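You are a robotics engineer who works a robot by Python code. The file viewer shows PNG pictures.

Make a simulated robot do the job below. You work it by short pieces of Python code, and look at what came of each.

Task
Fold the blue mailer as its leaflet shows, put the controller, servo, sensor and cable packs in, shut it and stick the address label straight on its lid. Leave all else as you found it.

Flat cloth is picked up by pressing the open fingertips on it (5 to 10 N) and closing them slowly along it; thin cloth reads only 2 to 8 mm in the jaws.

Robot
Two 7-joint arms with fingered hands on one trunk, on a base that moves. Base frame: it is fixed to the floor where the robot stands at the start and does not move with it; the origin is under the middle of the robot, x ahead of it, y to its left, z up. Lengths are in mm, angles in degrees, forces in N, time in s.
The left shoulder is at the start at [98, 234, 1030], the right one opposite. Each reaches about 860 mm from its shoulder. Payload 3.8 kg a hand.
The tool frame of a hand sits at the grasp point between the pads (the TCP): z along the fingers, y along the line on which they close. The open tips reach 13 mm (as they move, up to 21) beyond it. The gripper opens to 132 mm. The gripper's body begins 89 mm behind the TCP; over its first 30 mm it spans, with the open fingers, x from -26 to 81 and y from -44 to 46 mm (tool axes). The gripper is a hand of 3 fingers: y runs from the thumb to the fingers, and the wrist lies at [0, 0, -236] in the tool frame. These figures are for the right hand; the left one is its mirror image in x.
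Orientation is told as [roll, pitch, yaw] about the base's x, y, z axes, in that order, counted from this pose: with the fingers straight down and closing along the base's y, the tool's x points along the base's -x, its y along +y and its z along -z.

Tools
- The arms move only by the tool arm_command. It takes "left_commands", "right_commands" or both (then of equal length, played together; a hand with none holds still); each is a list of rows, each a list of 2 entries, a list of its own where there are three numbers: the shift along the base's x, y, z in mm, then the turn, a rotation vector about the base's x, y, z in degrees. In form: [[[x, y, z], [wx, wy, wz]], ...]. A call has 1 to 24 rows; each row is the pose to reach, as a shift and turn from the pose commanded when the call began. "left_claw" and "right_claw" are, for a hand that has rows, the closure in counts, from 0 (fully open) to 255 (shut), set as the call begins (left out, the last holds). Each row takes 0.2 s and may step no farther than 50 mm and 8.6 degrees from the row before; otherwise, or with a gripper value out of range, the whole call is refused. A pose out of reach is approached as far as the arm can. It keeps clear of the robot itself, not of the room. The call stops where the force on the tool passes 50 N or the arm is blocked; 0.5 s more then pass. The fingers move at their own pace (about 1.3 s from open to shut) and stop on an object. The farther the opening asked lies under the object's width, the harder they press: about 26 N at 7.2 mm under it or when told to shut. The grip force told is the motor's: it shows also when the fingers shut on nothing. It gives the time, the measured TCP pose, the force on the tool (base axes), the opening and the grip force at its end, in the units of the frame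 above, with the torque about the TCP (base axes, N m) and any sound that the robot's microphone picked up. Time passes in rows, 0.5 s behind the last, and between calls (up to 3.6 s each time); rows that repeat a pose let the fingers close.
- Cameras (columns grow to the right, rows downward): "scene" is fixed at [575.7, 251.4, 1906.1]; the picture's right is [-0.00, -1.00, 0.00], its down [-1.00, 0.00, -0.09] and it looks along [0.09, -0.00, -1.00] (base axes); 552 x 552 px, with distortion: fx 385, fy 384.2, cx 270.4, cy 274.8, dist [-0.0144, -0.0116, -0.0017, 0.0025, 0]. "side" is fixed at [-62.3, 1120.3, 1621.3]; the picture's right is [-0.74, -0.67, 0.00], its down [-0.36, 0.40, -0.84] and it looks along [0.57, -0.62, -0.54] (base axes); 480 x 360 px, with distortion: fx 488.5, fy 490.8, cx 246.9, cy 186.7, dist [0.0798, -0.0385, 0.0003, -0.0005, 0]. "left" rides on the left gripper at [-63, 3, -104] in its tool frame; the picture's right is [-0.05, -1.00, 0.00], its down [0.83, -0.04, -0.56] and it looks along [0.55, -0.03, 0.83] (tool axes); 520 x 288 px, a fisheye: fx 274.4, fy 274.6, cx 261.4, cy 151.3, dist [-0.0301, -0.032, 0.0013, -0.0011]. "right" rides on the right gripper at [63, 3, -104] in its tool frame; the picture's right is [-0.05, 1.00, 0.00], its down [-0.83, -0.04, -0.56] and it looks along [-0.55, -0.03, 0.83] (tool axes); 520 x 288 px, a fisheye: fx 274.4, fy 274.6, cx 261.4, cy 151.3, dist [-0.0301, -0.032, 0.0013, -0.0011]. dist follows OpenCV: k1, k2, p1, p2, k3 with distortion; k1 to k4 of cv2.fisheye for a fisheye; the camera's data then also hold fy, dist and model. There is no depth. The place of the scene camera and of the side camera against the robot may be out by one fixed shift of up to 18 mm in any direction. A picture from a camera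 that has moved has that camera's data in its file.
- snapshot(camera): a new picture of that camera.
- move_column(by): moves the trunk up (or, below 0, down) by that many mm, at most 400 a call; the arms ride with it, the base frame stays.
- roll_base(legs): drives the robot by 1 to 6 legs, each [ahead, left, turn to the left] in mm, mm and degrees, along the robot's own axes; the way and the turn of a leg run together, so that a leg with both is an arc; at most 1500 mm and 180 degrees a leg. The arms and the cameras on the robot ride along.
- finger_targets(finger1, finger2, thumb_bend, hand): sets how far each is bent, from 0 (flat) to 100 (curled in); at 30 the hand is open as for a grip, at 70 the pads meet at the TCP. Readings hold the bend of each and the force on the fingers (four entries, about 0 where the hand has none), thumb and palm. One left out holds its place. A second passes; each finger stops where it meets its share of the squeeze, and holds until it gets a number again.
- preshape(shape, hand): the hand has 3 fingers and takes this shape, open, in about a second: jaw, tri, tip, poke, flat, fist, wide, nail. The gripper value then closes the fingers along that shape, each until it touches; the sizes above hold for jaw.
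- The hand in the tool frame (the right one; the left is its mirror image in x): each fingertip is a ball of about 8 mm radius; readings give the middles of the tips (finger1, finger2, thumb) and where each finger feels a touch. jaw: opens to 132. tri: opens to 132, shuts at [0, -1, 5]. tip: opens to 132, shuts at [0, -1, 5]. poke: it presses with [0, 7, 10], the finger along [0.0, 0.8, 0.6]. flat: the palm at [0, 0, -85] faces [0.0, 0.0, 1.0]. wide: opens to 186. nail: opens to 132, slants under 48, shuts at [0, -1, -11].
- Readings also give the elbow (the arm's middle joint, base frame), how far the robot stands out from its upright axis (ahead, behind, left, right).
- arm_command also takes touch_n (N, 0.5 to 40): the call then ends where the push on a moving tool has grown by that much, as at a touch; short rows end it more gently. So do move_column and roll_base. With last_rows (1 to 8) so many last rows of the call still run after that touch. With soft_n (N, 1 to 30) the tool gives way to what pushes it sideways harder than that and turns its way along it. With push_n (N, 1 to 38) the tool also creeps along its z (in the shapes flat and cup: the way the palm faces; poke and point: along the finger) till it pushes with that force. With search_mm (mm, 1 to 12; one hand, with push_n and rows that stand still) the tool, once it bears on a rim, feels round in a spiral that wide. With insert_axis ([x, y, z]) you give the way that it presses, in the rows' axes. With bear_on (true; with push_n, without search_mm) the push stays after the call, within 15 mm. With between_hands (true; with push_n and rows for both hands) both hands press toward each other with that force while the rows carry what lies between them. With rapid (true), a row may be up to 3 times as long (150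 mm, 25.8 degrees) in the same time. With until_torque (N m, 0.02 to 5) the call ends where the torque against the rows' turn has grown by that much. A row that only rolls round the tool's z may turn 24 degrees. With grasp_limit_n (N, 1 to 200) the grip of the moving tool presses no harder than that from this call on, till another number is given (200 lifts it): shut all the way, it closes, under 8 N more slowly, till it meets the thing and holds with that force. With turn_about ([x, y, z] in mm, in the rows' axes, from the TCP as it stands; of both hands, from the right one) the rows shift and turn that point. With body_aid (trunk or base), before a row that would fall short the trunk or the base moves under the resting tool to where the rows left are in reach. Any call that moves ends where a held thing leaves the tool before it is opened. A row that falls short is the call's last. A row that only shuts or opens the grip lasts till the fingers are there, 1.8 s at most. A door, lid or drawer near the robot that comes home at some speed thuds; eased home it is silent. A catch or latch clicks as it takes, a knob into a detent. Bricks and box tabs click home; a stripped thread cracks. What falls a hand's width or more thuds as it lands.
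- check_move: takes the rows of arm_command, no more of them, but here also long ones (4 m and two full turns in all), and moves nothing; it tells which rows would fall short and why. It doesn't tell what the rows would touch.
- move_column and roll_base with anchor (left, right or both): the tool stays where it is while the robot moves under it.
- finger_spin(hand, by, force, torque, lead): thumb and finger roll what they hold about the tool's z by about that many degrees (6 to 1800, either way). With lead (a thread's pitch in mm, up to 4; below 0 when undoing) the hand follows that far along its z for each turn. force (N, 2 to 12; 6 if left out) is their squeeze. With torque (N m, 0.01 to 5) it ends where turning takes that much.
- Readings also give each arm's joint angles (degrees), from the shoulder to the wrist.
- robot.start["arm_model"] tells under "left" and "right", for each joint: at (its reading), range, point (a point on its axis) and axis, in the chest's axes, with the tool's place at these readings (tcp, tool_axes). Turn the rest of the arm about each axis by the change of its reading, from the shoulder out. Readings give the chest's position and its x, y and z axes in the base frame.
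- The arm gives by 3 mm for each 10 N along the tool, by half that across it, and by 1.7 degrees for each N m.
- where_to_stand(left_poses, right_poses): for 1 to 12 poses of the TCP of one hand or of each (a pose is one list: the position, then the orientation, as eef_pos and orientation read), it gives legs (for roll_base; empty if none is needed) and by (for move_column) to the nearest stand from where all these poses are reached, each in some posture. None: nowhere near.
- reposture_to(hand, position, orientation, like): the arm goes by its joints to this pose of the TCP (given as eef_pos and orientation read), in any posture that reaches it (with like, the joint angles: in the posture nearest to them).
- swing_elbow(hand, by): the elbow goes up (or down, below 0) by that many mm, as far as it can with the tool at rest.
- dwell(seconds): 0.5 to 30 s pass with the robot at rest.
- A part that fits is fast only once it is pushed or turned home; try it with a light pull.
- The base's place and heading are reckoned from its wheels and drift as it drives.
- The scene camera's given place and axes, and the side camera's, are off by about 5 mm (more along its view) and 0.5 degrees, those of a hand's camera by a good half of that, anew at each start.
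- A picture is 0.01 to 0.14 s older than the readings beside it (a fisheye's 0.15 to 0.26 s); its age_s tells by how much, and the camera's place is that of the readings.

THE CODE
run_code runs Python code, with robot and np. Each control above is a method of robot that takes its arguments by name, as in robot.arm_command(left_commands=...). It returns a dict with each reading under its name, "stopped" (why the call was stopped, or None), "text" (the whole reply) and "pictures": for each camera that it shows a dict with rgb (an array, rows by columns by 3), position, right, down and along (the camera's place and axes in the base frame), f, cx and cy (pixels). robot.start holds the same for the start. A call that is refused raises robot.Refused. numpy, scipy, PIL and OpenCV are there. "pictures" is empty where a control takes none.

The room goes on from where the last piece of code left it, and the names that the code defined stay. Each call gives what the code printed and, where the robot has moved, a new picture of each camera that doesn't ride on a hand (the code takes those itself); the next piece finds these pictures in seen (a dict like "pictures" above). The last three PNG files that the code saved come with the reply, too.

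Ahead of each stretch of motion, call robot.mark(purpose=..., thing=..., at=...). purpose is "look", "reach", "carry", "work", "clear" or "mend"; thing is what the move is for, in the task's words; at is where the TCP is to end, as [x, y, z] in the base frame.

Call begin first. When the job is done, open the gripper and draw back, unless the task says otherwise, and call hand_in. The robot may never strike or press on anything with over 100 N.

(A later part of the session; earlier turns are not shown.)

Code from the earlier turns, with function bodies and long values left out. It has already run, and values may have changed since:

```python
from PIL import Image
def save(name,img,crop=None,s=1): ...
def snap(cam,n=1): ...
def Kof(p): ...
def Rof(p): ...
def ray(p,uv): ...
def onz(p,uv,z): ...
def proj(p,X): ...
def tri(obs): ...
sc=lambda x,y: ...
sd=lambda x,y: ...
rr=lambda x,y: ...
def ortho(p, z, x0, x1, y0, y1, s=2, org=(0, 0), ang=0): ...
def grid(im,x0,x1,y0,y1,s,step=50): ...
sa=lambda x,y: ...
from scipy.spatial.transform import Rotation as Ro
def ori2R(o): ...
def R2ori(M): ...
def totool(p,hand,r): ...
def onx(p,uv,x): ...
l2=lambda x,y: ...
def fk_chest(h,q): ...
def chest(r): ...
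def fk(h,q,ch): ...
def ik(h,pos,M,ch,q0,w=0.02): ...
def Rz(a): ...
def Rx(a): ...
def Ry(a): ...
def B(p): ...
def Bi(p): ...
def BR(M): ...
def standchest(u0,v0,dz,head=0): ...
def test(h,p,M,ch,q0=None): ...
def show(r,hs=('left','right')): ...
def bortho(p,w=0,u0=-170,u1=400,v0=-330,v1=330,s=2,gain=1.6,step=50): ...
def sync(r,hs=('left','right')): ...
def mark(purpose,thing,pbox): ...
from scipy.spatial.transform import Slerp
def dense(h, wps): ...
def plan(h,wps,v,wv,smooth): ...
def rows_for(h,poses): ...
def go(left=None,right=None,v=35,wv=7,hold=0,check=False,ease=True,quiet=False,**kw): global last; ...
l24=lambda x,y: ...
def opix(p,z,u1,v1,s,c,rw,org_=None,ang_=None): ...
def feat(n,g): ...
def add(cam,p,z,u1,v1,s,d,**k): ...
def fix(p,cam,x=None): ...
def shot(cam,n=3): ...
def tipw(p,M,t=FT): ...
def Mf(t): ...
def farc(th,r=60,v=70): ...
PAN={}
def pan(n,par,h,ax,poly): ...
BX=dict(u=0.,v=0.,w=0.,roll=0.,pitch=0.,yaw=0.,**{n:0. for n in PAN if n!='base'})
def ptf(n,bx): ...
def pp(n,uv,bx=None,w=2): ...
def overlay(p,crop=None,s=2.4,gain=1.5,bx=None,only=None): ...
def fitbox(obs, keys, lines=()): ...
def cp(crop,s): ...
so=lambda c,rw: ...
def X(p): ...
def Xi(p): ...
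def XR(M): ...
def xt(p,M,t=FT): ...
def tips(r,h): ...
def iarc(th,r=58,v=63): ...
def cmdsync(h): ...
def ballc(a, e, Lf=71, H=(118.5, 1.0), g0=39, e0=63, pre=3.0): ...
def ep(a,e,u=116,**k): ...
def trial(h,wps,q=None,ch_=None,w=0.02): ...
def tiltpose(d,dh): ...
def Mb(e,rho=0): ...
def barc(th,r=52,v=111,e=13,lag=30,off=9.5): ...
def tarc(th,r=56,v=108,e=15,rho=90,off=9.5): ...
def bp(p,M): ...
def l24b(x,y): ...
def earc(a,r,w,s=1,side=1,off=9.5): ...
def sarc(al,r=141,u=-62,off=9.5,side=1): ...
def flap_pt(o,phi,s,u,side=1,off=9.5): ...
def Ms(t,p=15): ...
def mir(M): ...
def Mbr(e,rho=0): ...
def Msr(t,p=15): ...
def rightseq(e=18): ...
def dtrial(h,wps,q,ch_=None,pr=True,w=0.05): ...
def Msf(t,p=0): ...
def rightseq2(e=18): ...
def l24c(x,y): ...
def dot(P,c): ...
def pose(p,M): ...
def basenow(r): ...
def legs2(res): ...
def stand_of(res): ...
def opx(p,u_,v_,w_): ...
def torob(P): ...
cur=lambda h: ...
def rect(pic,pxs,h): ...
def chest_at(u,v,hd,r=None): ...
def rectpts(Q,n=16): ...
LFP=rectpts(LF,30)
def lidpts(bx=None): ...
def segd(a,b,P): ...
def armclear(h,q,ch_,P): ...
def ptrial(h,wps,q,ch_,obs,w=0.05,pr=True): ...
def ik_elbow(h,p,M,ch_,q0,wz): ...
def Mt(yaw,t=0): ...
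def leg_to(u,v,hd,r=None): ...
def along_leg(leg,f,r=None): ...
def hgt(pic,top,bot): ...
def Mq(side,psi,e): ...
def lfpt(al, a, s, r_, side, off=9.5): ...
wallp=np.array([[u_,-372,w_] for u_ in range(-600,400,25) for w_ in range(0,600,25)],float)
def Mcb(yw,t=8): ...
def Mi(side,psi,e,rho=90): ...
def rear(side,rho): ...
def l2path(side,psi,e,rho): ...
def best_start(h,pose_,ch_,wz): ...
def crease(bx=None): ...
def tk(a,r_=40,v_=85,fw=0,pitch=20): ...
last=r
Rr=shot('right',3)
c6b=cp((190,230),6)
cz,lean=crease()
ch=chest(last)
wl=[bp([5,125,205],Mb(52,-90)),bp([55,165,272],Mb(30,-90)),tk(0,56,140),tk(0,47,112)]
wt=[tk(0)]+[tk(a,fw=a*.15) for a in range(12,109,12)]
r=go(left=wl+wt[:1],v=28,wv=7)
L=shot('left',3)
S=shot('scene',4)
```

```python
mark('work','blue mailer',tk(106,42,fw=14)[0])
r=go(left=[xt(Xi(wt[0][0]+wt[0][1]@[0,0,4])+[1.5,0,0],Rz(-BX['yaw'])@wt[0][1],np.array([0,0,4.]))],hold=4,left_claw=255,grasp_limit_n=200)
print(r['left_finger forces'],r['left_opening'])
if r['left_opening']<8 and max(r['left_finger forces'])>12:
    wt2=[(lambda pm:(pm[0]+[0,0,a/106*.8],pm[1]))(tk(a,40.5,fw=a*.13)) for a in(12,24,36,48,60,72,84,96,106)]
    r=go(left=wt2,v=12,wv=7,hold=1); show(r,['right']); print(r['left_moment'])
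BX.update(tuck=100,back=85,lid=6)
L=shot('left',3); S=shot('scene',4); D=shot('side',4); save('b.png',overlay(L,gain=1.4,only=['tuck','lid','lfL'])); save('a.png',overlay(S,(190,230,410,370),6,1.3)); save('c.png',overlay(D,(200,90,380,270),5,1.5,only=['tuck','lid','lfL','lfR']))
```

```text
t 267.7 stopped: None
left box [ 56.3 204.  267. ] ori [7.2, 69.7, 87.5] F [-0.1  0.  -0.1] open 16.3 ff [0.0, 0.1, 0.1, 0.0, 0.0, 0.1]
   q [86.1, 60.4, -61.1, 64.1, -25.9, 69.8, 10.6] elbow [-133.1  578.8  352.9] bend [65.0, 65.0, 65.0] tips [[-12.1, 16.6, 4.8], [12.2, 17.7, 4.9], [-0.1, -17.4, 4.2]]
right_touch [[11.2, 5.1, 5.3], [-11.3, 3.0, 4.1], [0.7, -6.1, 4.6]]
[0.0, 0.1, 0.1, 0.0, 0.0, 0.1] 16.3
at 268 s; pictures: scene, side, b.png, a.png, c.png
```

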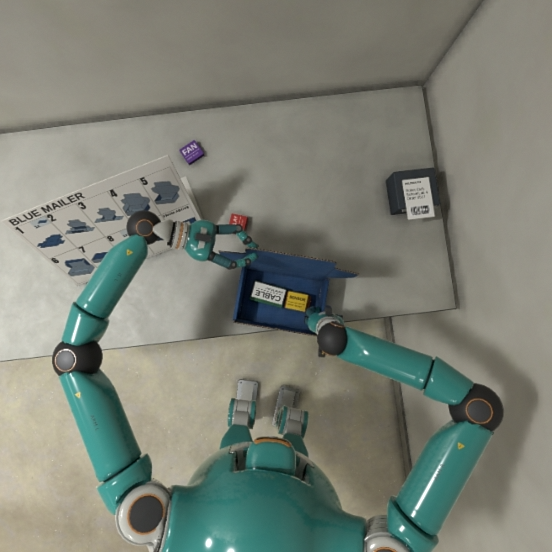

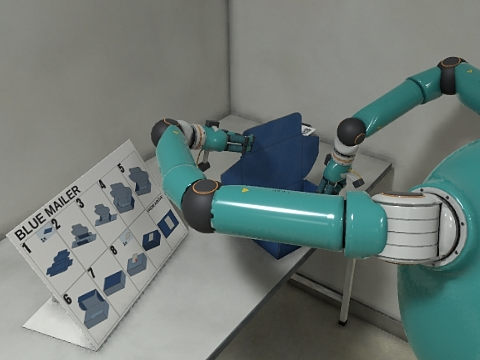

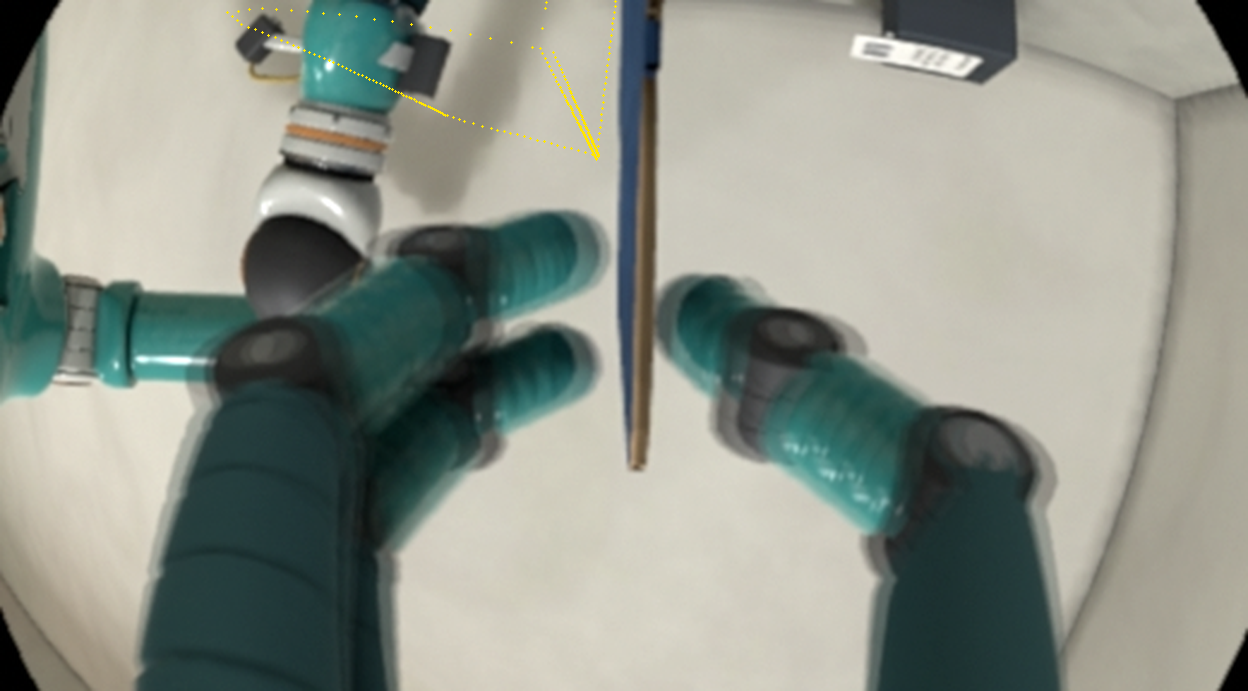

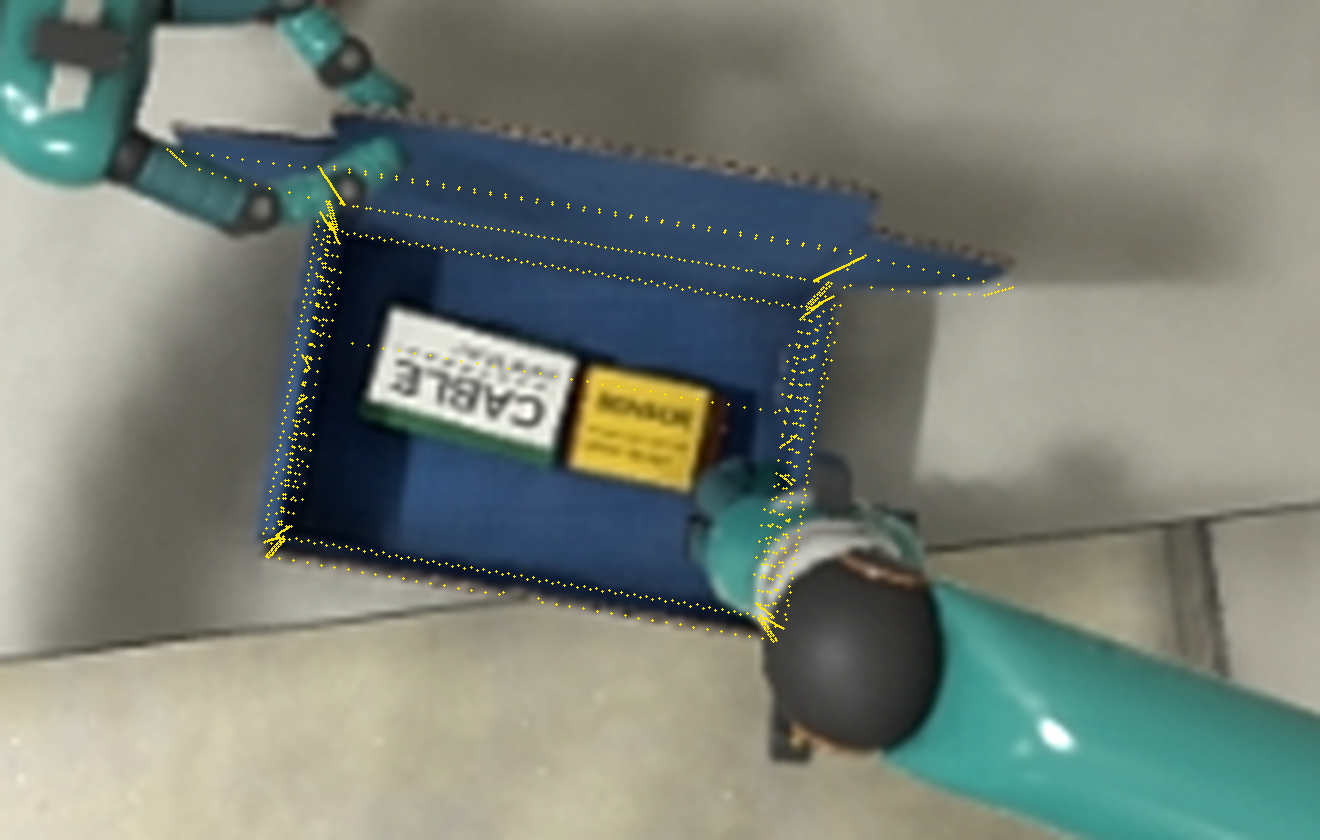

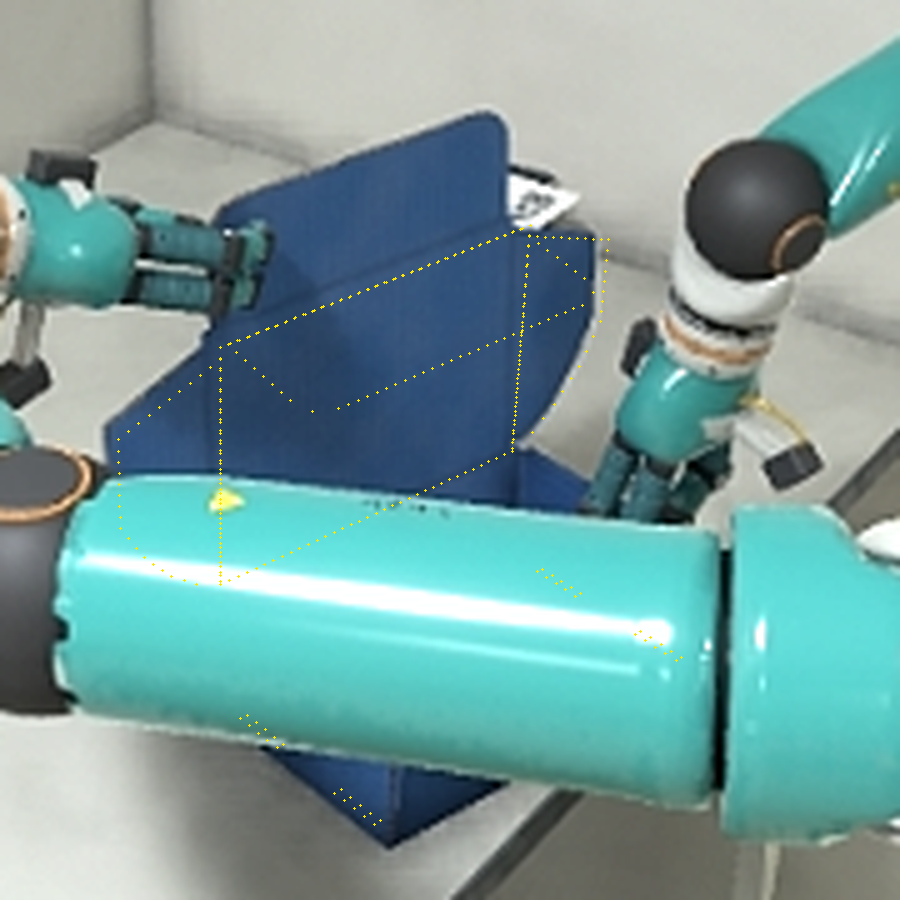

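```python
L=shot('left',2); a0=L['rgb']
wt2=[(lambda pm:(pm[0]+[0,0,a/106*.8],pm[1]))(tk(a,40.5,fw=a*.13)) for a in(12,24,36,48,60,72,84,96,106)]
mark('work','blue mailer',wt2[-1][0])
r=go(left=wt2,v=12,wv=7,hold=1); show(r,['right']); print(r['left_moment'])
L=shot('left',3); S=shot('scene',4); D=shot('side',4); save('b.png',overlay(L,gain=1.4,only=['tuck','lid','lfL'])); save('a.png',overlay(S,(190,230,410,370),6,1.3)); save('c.png',overlay(D,(200,90,380,270),5,1.5,only=['tuck','lid','lfL','lfR']))
```

```text
t 272.0 stopped: None
left box [  1.3 219.3 217.2] ori [-96.0, -16.3, 11.8] F [-0.8 -0.   2.4] open 0.1 ff [13.7, 8.9, 0.0, 0.1, 25.6, 0.1]
   q [38.3, 49.3, -17.7, 95.1, -38.3, 43.1, -99.7] elbow [-247.4  637.4  165.4] bend [70.0, 71.0, 70.0] tips [[-12.0, 6.8, 4.6], [12.3, 5.4, 5.4], [-1.0, -7.7, 3.1]]
left_touch [[-12.1, 2.0, 5.3], [11.1, 0.8, 4.5], [1.2, -2.3, 3.2]]
right_touch [[12.1, 5.4, 4.7], [-10.3, 3.3, 4.8], [-0.5, -5.3, 3.7]]
t 272.0 stopped: None
right box [-110.6   37.    56.4] ori [0.1, -11.8, -5.7] F [0.8 0.6 0.2] open 5.4 ff [15.7, 8.8, 0.0, 0.1, 23.7, 0.0]
   q [103.8, 49.1, -94.0, 106.8, -103.3, 66.8, 170.0] elbow [-308.7 -185.9  396.7] bend [69.0, 70.0, 68.0] tips [[11.8, 9.2, 4.7], [-12.7, 8.4, 4.7], [0.1, -10.5, 3.7]]
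left_touch [[-12.1, 2.0, 5.3], [11.1, 0.8, 4.5], [1.2, -2.3, 3.2]]
right_touch [[12.1, 5.4, 4.7], [-10.3, 3.3, 4.8], [-0.5, -5.3, 3.7]]
[0.01, 0.1, -0.01]
at 272 s; pictures: scene, side, b.png, a.png, c.png
```

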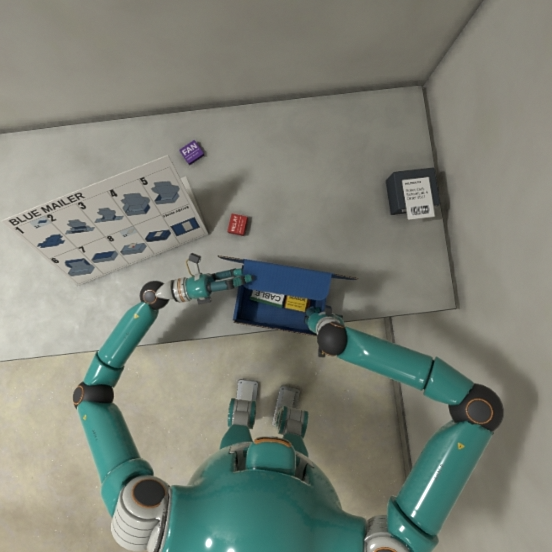

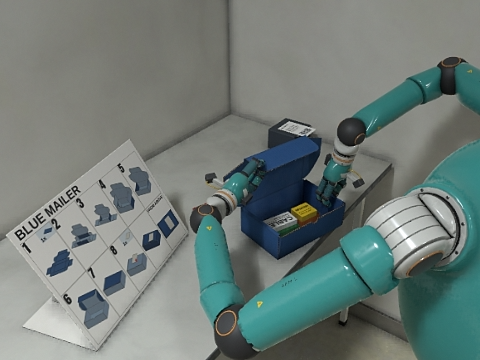

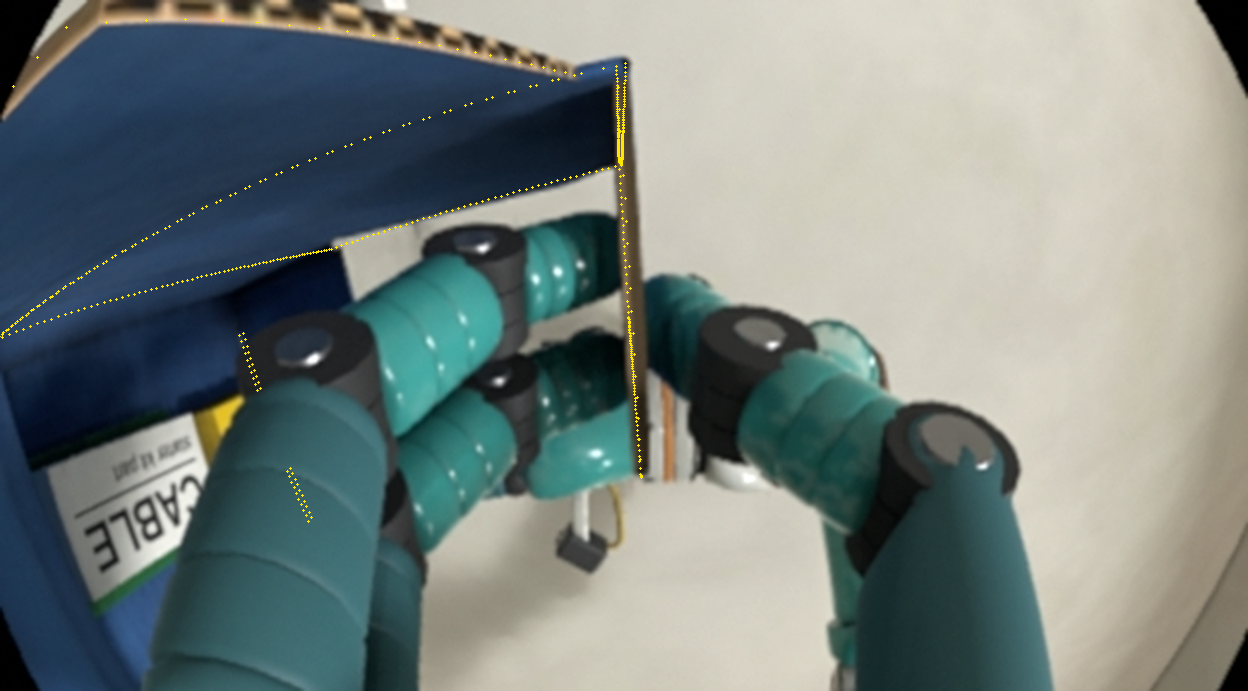

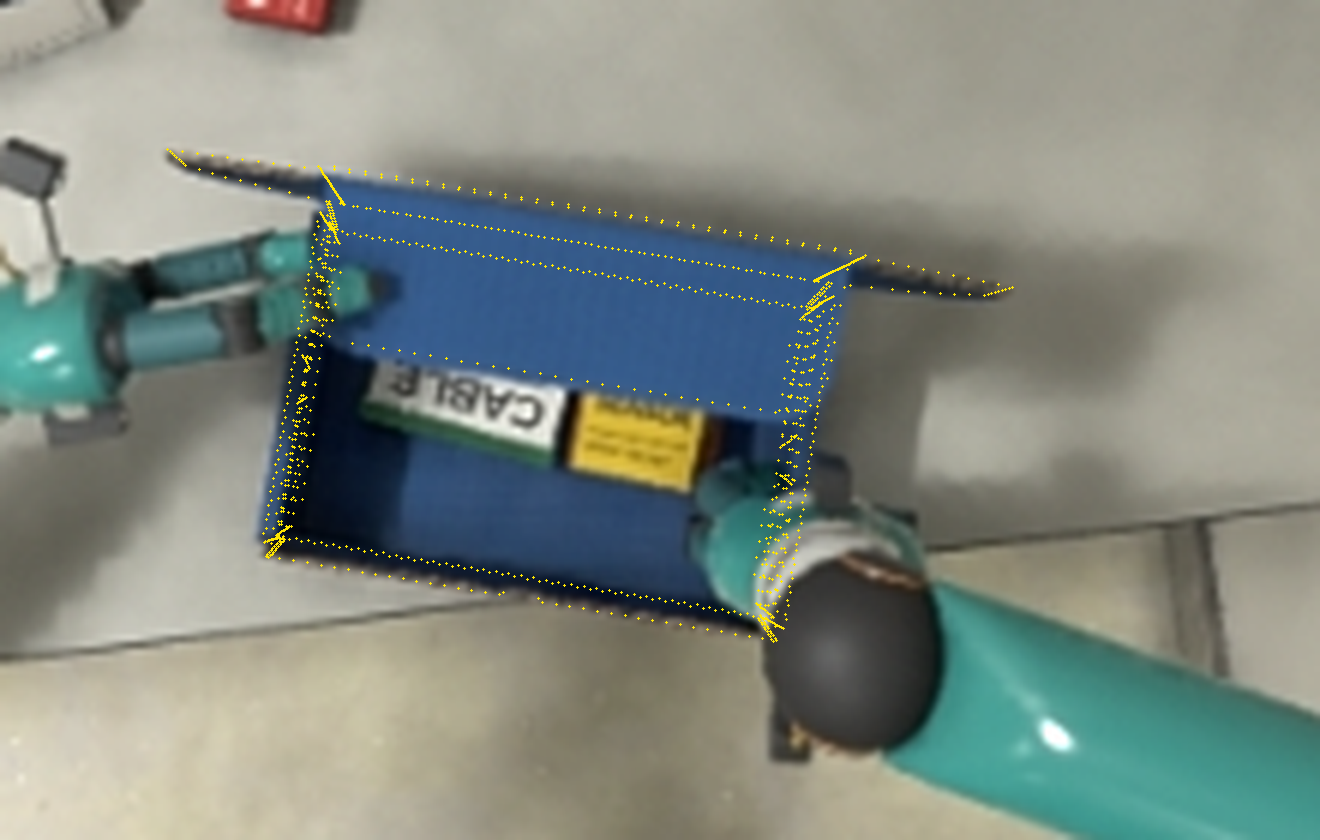

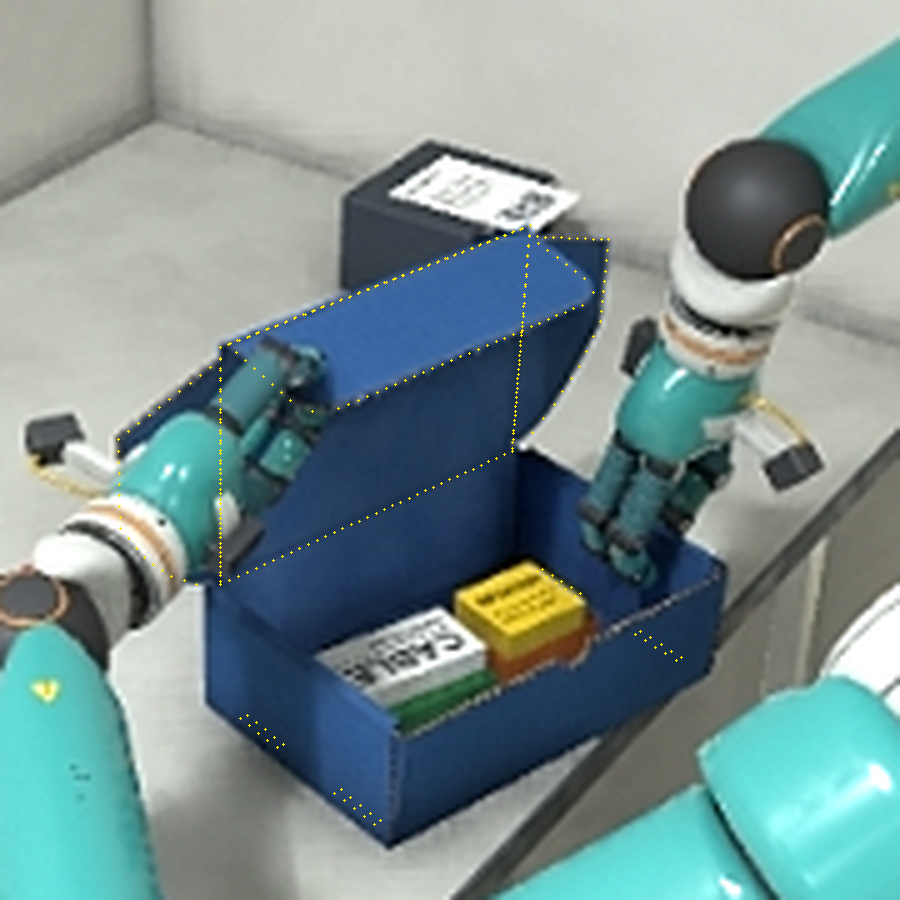

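```python
wl=[tk(86,41,fw=11),tk(66,41,fw=6),tk(62,50,v_=115,fw=5),tk(55,62,v_=150,fw=5)]
mark('clear','blue mailer',wl[-1][0])
r=go(left=wl,v=20,wv=7,left_claw=205)
BX.update(tuck=64,back=83,lid=5)
L=shot('left',3); S=shot('scene',4); D=shot('side',4); save('b.png',overlay(L,gain=1.4,only=['tuck','lid','lfL'])); save('a.png',overlay(S,(190,230,410,370),6,1.3)); save('c.png',overlay(D,(200,90,380,270),5,1.5,only=['tuck','lid','lfL','lfR','front']))
```

```text
t 274.5 stopped: None
left box [ 18.3 283.8 262.7] ori [-75.9, 33.7, 14.9] F [-0.3  0.   0. ] open 36.8 ff [0.0, 0.0, 0.0, 0.0, 0.0, 0.1]
   q [53.0, 76.9, -34.2, 95.5, -25.5, 46.7, -43.4] elbow [-216.3  699.5  313.1] bend [59.0, 59.0, 59.0] tips [[-11.6, 25.6, 5.3], [11.8, 25.4, 5.2], [-0.1, -26.9, 4.5]]
right_touch [[12.4, 5.9, 4.5], [-10.5, 2.9, 4.6], [-0.1, -5.9, 3.5]]
at 275 s; pictures: scene, side, b.png, a.png, c.png
```

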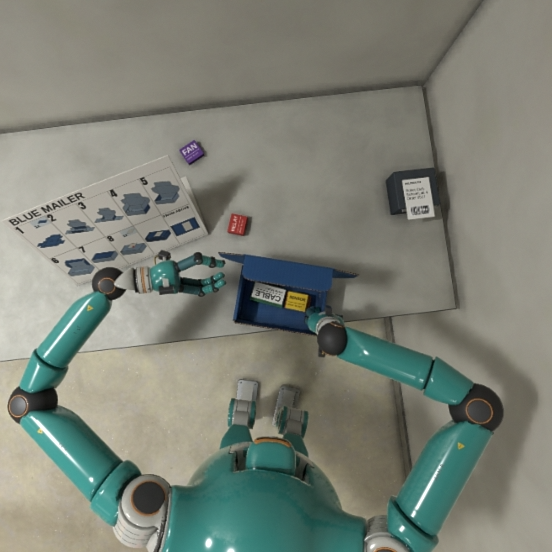

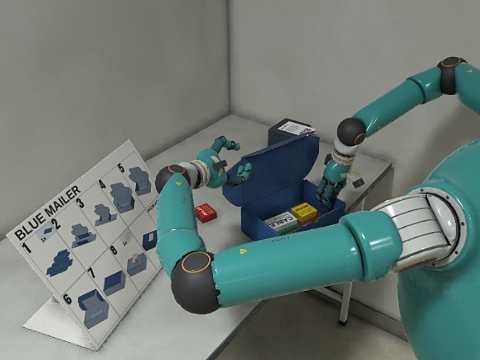

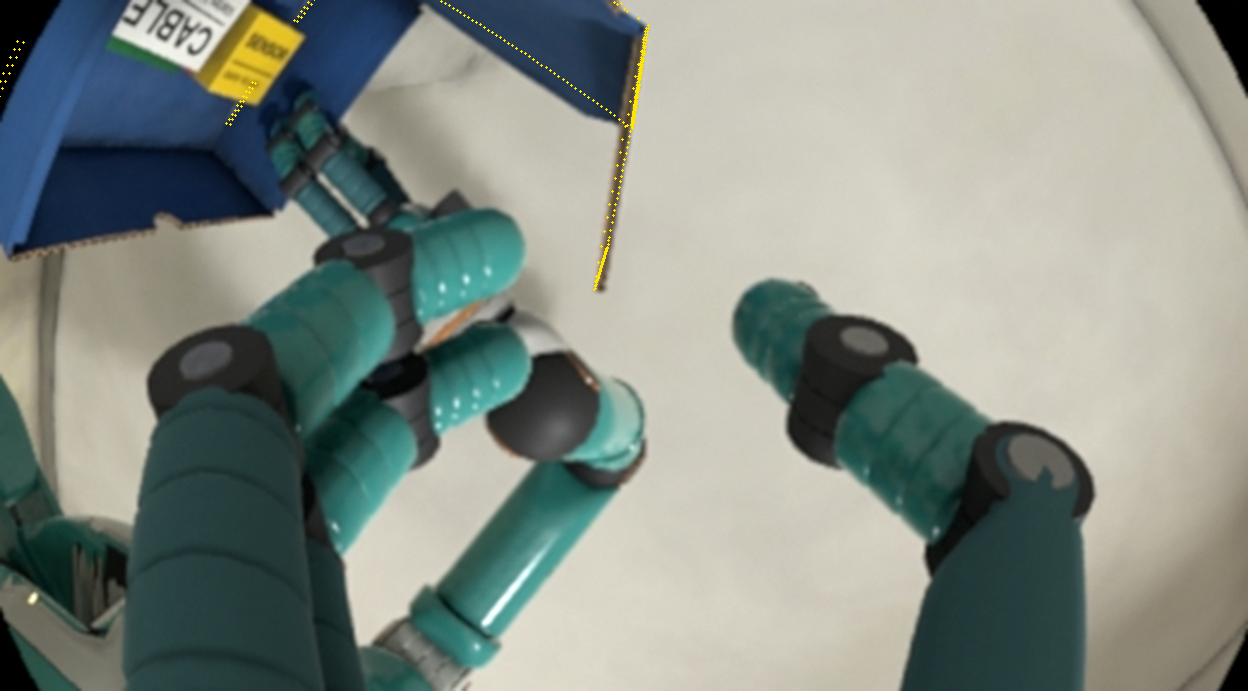

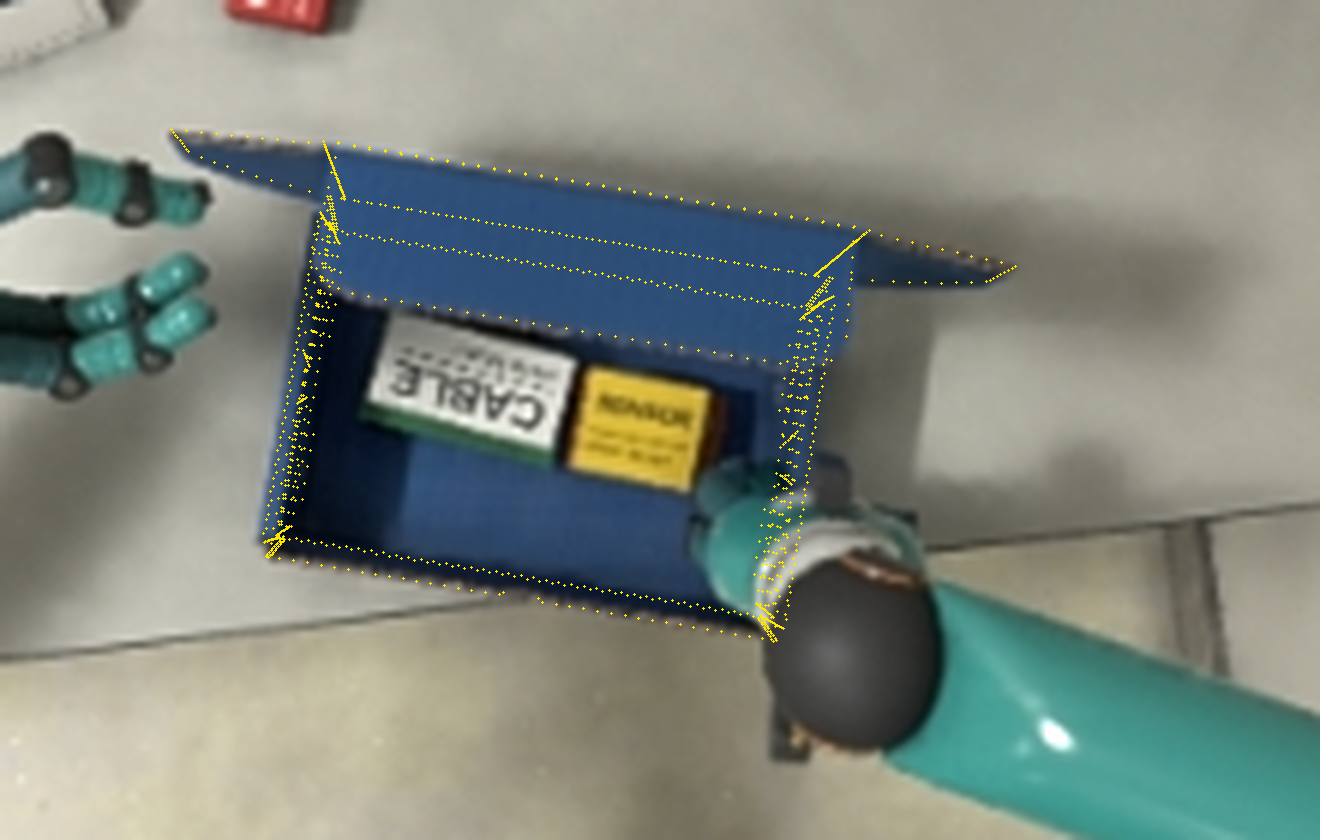

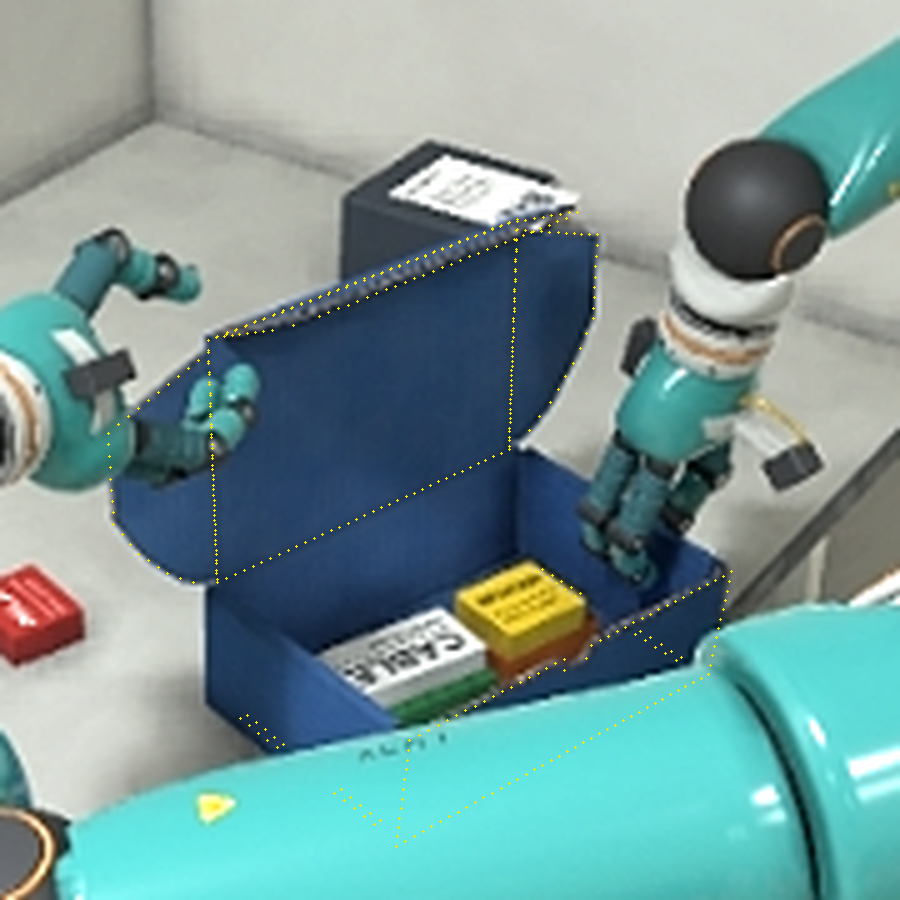

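```python
import inspect
print({k:(v[0],v[1],v[2],np.round(v[3]).tolist()) for k,v in PAN.items() if k in('lid','tuck','lfL','lfR','back','front')})
sc=robot.snapshot(camera='scene')['pictures']['scene']; sd=robot.snapshot(camera='side')['pictures']['side']
Image.fromarray(overlay(sc,(120,150,480,450),3,1.2,only=['lid','tuck','lfL','lfR','base'])).save('a.png')
Image.fromarray(overlay(sd,(0,0,480,360),2.4,1.2,only=['lid','tuck','lfL','lfR','base'])).save('b.png')
```

```text
{'front': ('base', array([-77.,   0.,   1.]), array([0., 1., 0.]), [[-77.0, 118.0], [-152.0, 118.0], [-152.0, 10.0], [-143.0, 8.0], [-143.0, -8.0], [-152.0, -10.0], [-152.0, -118.0], [-77.0, -118.0]]), 'back': ('base', array([77.,  0.,  1.]), array([ 0., -1.,  0.]), [[77.0, 118.0], [152.0, 118.0], [152.0, -118.0], [77.0, -118.0]]), 'lid': ('back', array([152.,   0.,   1.]), array([ 0., -1.,  0.]), [[152.0, 110.0], [302.0, 110.0], [302.0, -110.0], [152.0, -110.0]]), 'tuck': ('lid', array([302.,   0.,   1.]), array([ 0., -1.,  0.]), [[302.0, 104.0], [354.0, 104.0], [366.0, 99.0], [371.0, 86.0], [371.0, -86.0], [366.0, -99.0], [354.0, -104.0], [302.0, -104.0]]), 'lfL': ('lid', array([  0., 110.,   1.]), array([1., 0., 0.]), [[154.0, 110.0], [159.0, 126.0], [172.0, 143.0], [192.0, 161.0], [217.0, 176.0], [272.0, 176.0], [295.0, 110.0]]), 'lfR': ('lid', array([   0., -110.,    1.]), array([-1.,  0.,  0.]), [[154.0, -110.0], [159.0, -126.0], [172.0, -143.0], [192.0, -161.0], [217.0, -176.0], [272.0, -176.0], [295.0, -110.0]])}
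at 275 s; pictures: a.png, b.png
```

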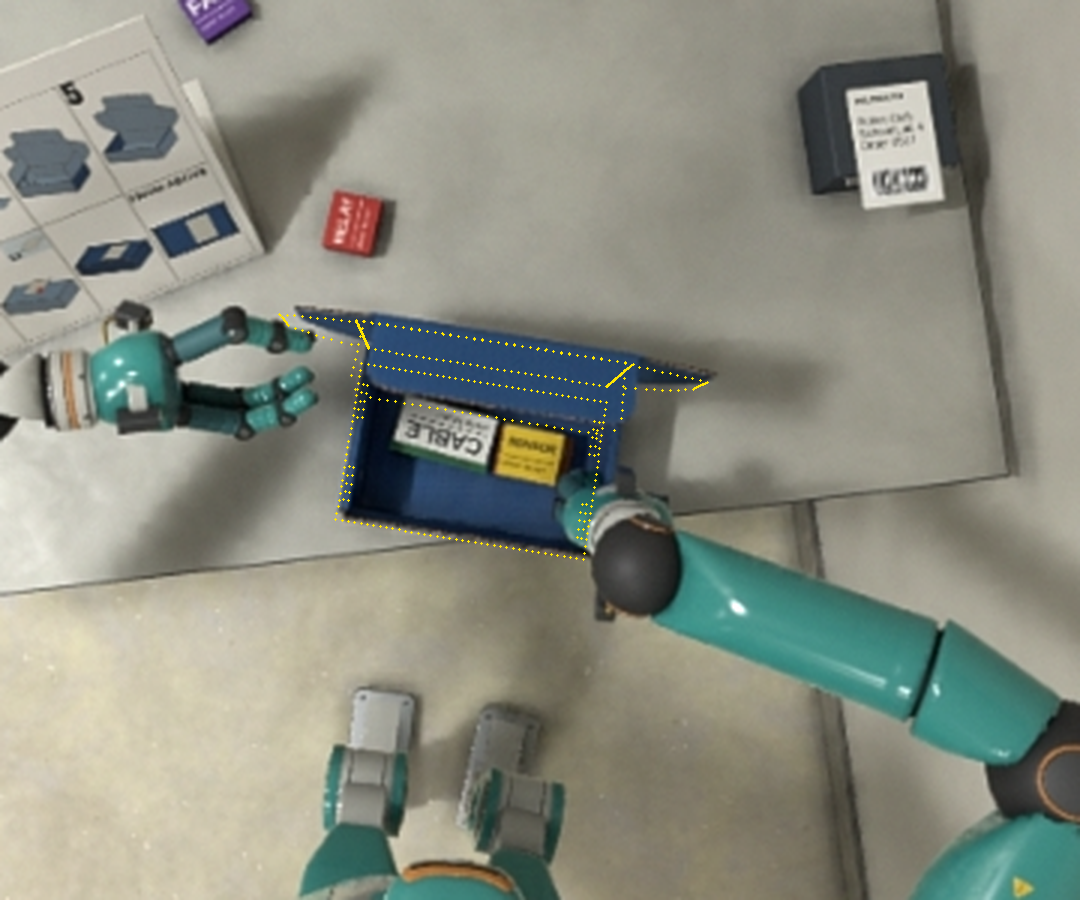

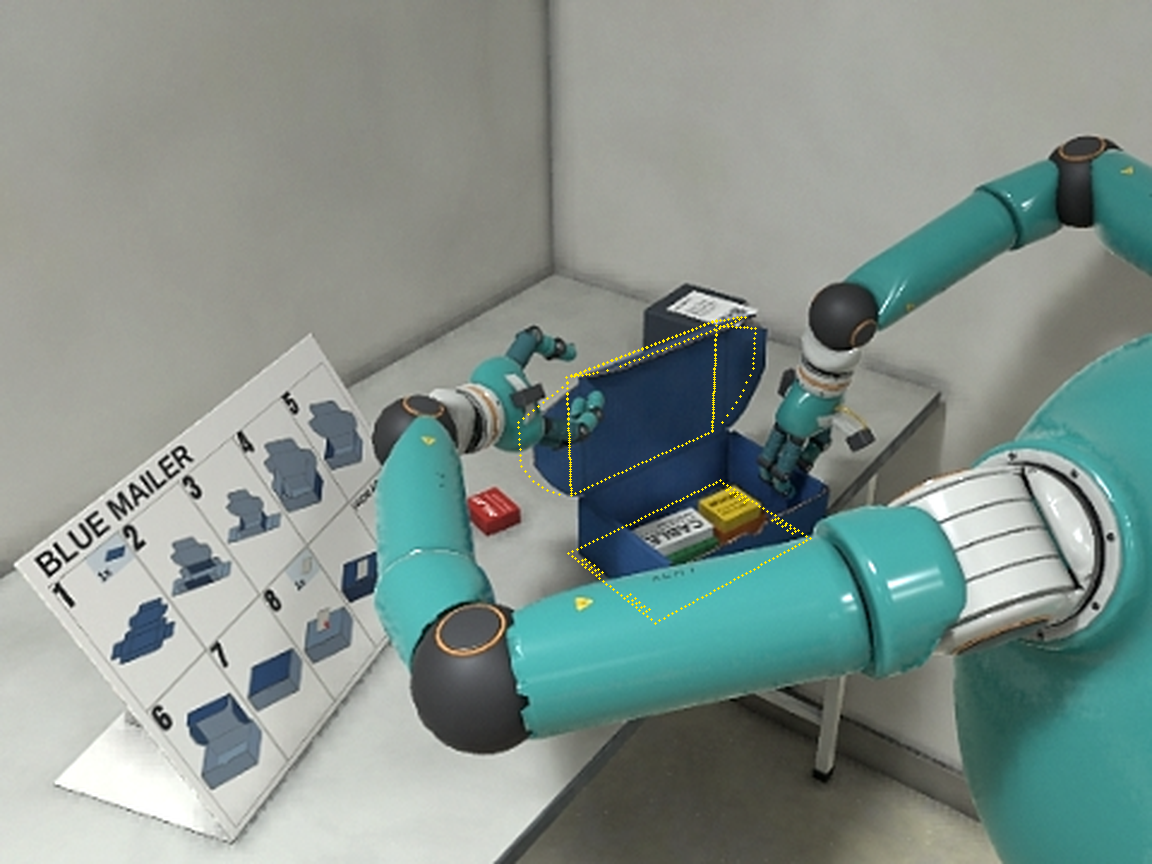

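```python
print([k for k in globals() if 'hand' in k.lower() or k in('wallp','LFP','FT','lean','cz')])
ch_=chest(last)
pR,MR=cur('right'); print(pR,Xi(pR))
BXT=dict(BX); BXT.update(u=50,v=80,yaw=-14)
def withbx(bx,f):
    old=dict(BX); BX.update(bx)
    try: return f()
    finally: BX.update(old)
loc=Xi(pR)
pR2=withbx(BXT,lambda:X(loc)); MR2=Rz(-17.5)@Msf(0,12)
print(pR2, np.degrees(Ro.from_matrix(MR@(Rz(-11.9)@Msf(0,12)).T).as_rotvec()))
obs={'leaf':LFP,'wall':wallp}
q=ptrial('right',[(pR,MR),((pR+pR2)/2,Rz(-15)@Msf(0,12)),(pR2,MR2)],last['right_joint angles'],ch_,obs)
TH=np.array([0,-75,4.])
wl=withbx(BXT,lambda:[xt([70,225,250],Mi(1,55,35,-90),TH),xt([95,215,185],Mi(1,55,35,-90),TH)])
ql=ptrial('left',[cur('left')]+wl,last['left_joint angles'],ch_,{'leaf':LFP,'lid':lidpts(BXT)})
wr=withbx(BXT,lambda:[bp([loc[0],loc[1],115],Msf(0,12)),bp([-60,-150,190],Slerp([0,1],Ro.from_matrix([Msf(0,12),Mi(-1,55,35,-90)]))(.4).as_matrix()),xt([95,-215,185],Mi(-1,55,35,-90),TH)])
qr=ptrial('right',[(pR2,MR2)]+wr,q,ch_,{'wall':wallp,'lid':lidpts(BXT)})
print(last['right_fingertips'],last['right_opening'],MR2.round(2),Mi(-1,55,35,-90).round(2))
```

```text
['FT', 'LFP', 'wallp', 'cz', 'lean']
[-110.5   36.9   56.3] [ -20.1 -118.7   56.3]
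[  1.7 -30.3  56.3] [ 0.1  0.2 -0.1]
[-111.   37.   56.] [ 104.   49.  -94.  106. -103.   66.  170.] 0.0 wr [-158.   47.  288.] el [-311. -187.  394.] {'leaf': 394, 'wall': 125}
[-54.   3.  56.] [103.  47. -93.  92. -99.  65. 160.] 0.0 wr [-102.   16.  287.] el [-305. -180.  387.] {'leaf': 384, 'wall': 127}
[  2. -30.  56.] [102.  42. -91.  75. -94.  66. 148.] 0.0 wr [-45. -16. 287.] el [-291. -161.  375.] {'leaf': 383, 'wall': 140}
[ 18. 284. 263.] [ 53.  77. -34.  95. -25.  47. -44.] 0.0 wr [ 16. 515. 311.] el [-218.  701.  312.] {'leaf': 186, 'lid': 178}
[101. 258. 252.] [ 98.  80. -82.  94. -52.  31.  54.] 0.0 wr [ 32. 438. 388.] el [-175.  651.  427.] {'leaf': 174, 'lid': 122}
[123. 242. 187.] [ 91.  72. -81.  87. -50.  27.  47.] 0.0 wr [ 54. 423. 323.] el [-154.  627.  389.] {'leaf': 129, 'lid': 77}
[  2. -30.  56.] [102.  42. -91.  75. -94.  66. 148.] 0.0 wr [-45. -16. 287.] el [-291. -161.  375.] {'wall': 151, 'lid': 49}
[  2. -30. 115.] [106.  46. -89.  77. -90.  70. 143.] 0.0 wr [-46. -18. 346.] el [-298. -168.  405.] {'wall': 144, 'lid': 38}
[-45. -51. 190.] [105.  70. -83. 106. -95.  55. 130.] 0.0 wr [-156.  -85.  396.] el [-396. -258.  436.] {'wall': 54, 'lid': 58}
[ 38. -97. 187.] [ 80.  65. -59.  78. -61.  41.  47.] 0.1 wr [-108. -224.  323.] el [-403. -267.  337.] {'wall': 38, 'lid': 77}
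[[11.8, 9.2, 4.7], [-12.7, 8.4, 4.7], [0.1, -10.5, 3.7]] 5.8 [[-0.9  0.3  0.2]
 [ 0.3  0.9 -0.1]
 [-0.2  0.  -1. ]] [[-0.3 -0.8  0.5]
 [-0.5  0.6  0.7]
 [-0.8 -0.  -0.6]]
at 275 s; pictures: none, as the robot has not moved
```

```python
mark('carry','blue mailer (slide it back from the table edge)',pR2)
r=go(left=[wl[0]],right=[((pR+pR2)/2,Rz(-15)@Msf(0,12)),(pR2,MR2)],v=13,wv=7,left_claw=74)
sc=shot('scene'); sd=shot('side')
BX.update(u=50,v=80,yaw=-14)
Image.fromarray(overlay(sc,(180,170,420,380),4.5,1.3)).save('a.png')
Image.fromarray(overlay(sd,(170,90,420,290),4.5,1.3)).save('b.png')
```

```text
t 277.3 stopped: None
left box [101.6 256.3 252.8] ori [-0.6, 55.0, 117.1] F [-0.7  0.2  0.2] open 131.5 ff [0.0, 0.1, 0.1, 0.1, 0.0, 0.1]
   q [100.4, 79.9, -85.0, 94.2, -50.4, 29.7, 53.9] elbow [-176.1  647.3  432.4] bend [30.0, 30.0, 30.0] tips [[-12.1, 74.6, 4.9], [11.5, 73.1, 4.6], [0.4, -75.3, 4.6]]
right box [  0.1 -31.9  56.9] ori [0.1, -12.0, -11.2] F [-0.2  0.3 -0.4] open 5.8 ff [14.6, 10.9, 0.1, 0.0, 25.5, 0.0]
   q [101.0, 42.9, -90.4, 75.4, -94.7, 66.0, 148.0] elbow [-297.4 -162.3  374.6] bend [70.0, 69.0, 68.0] tips [[12.5, 7.7, 4.0], [-12.1, 10.4, 4.4], [-0.6, -11.9, 3.9]]
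right_touch [[10.8, 3.2, 3.8], [-11.4, 4.6, 4.8], [0.1, -5.4, 4.3]]
at 277 s; pictures: scene, side, a.png, b.png
```

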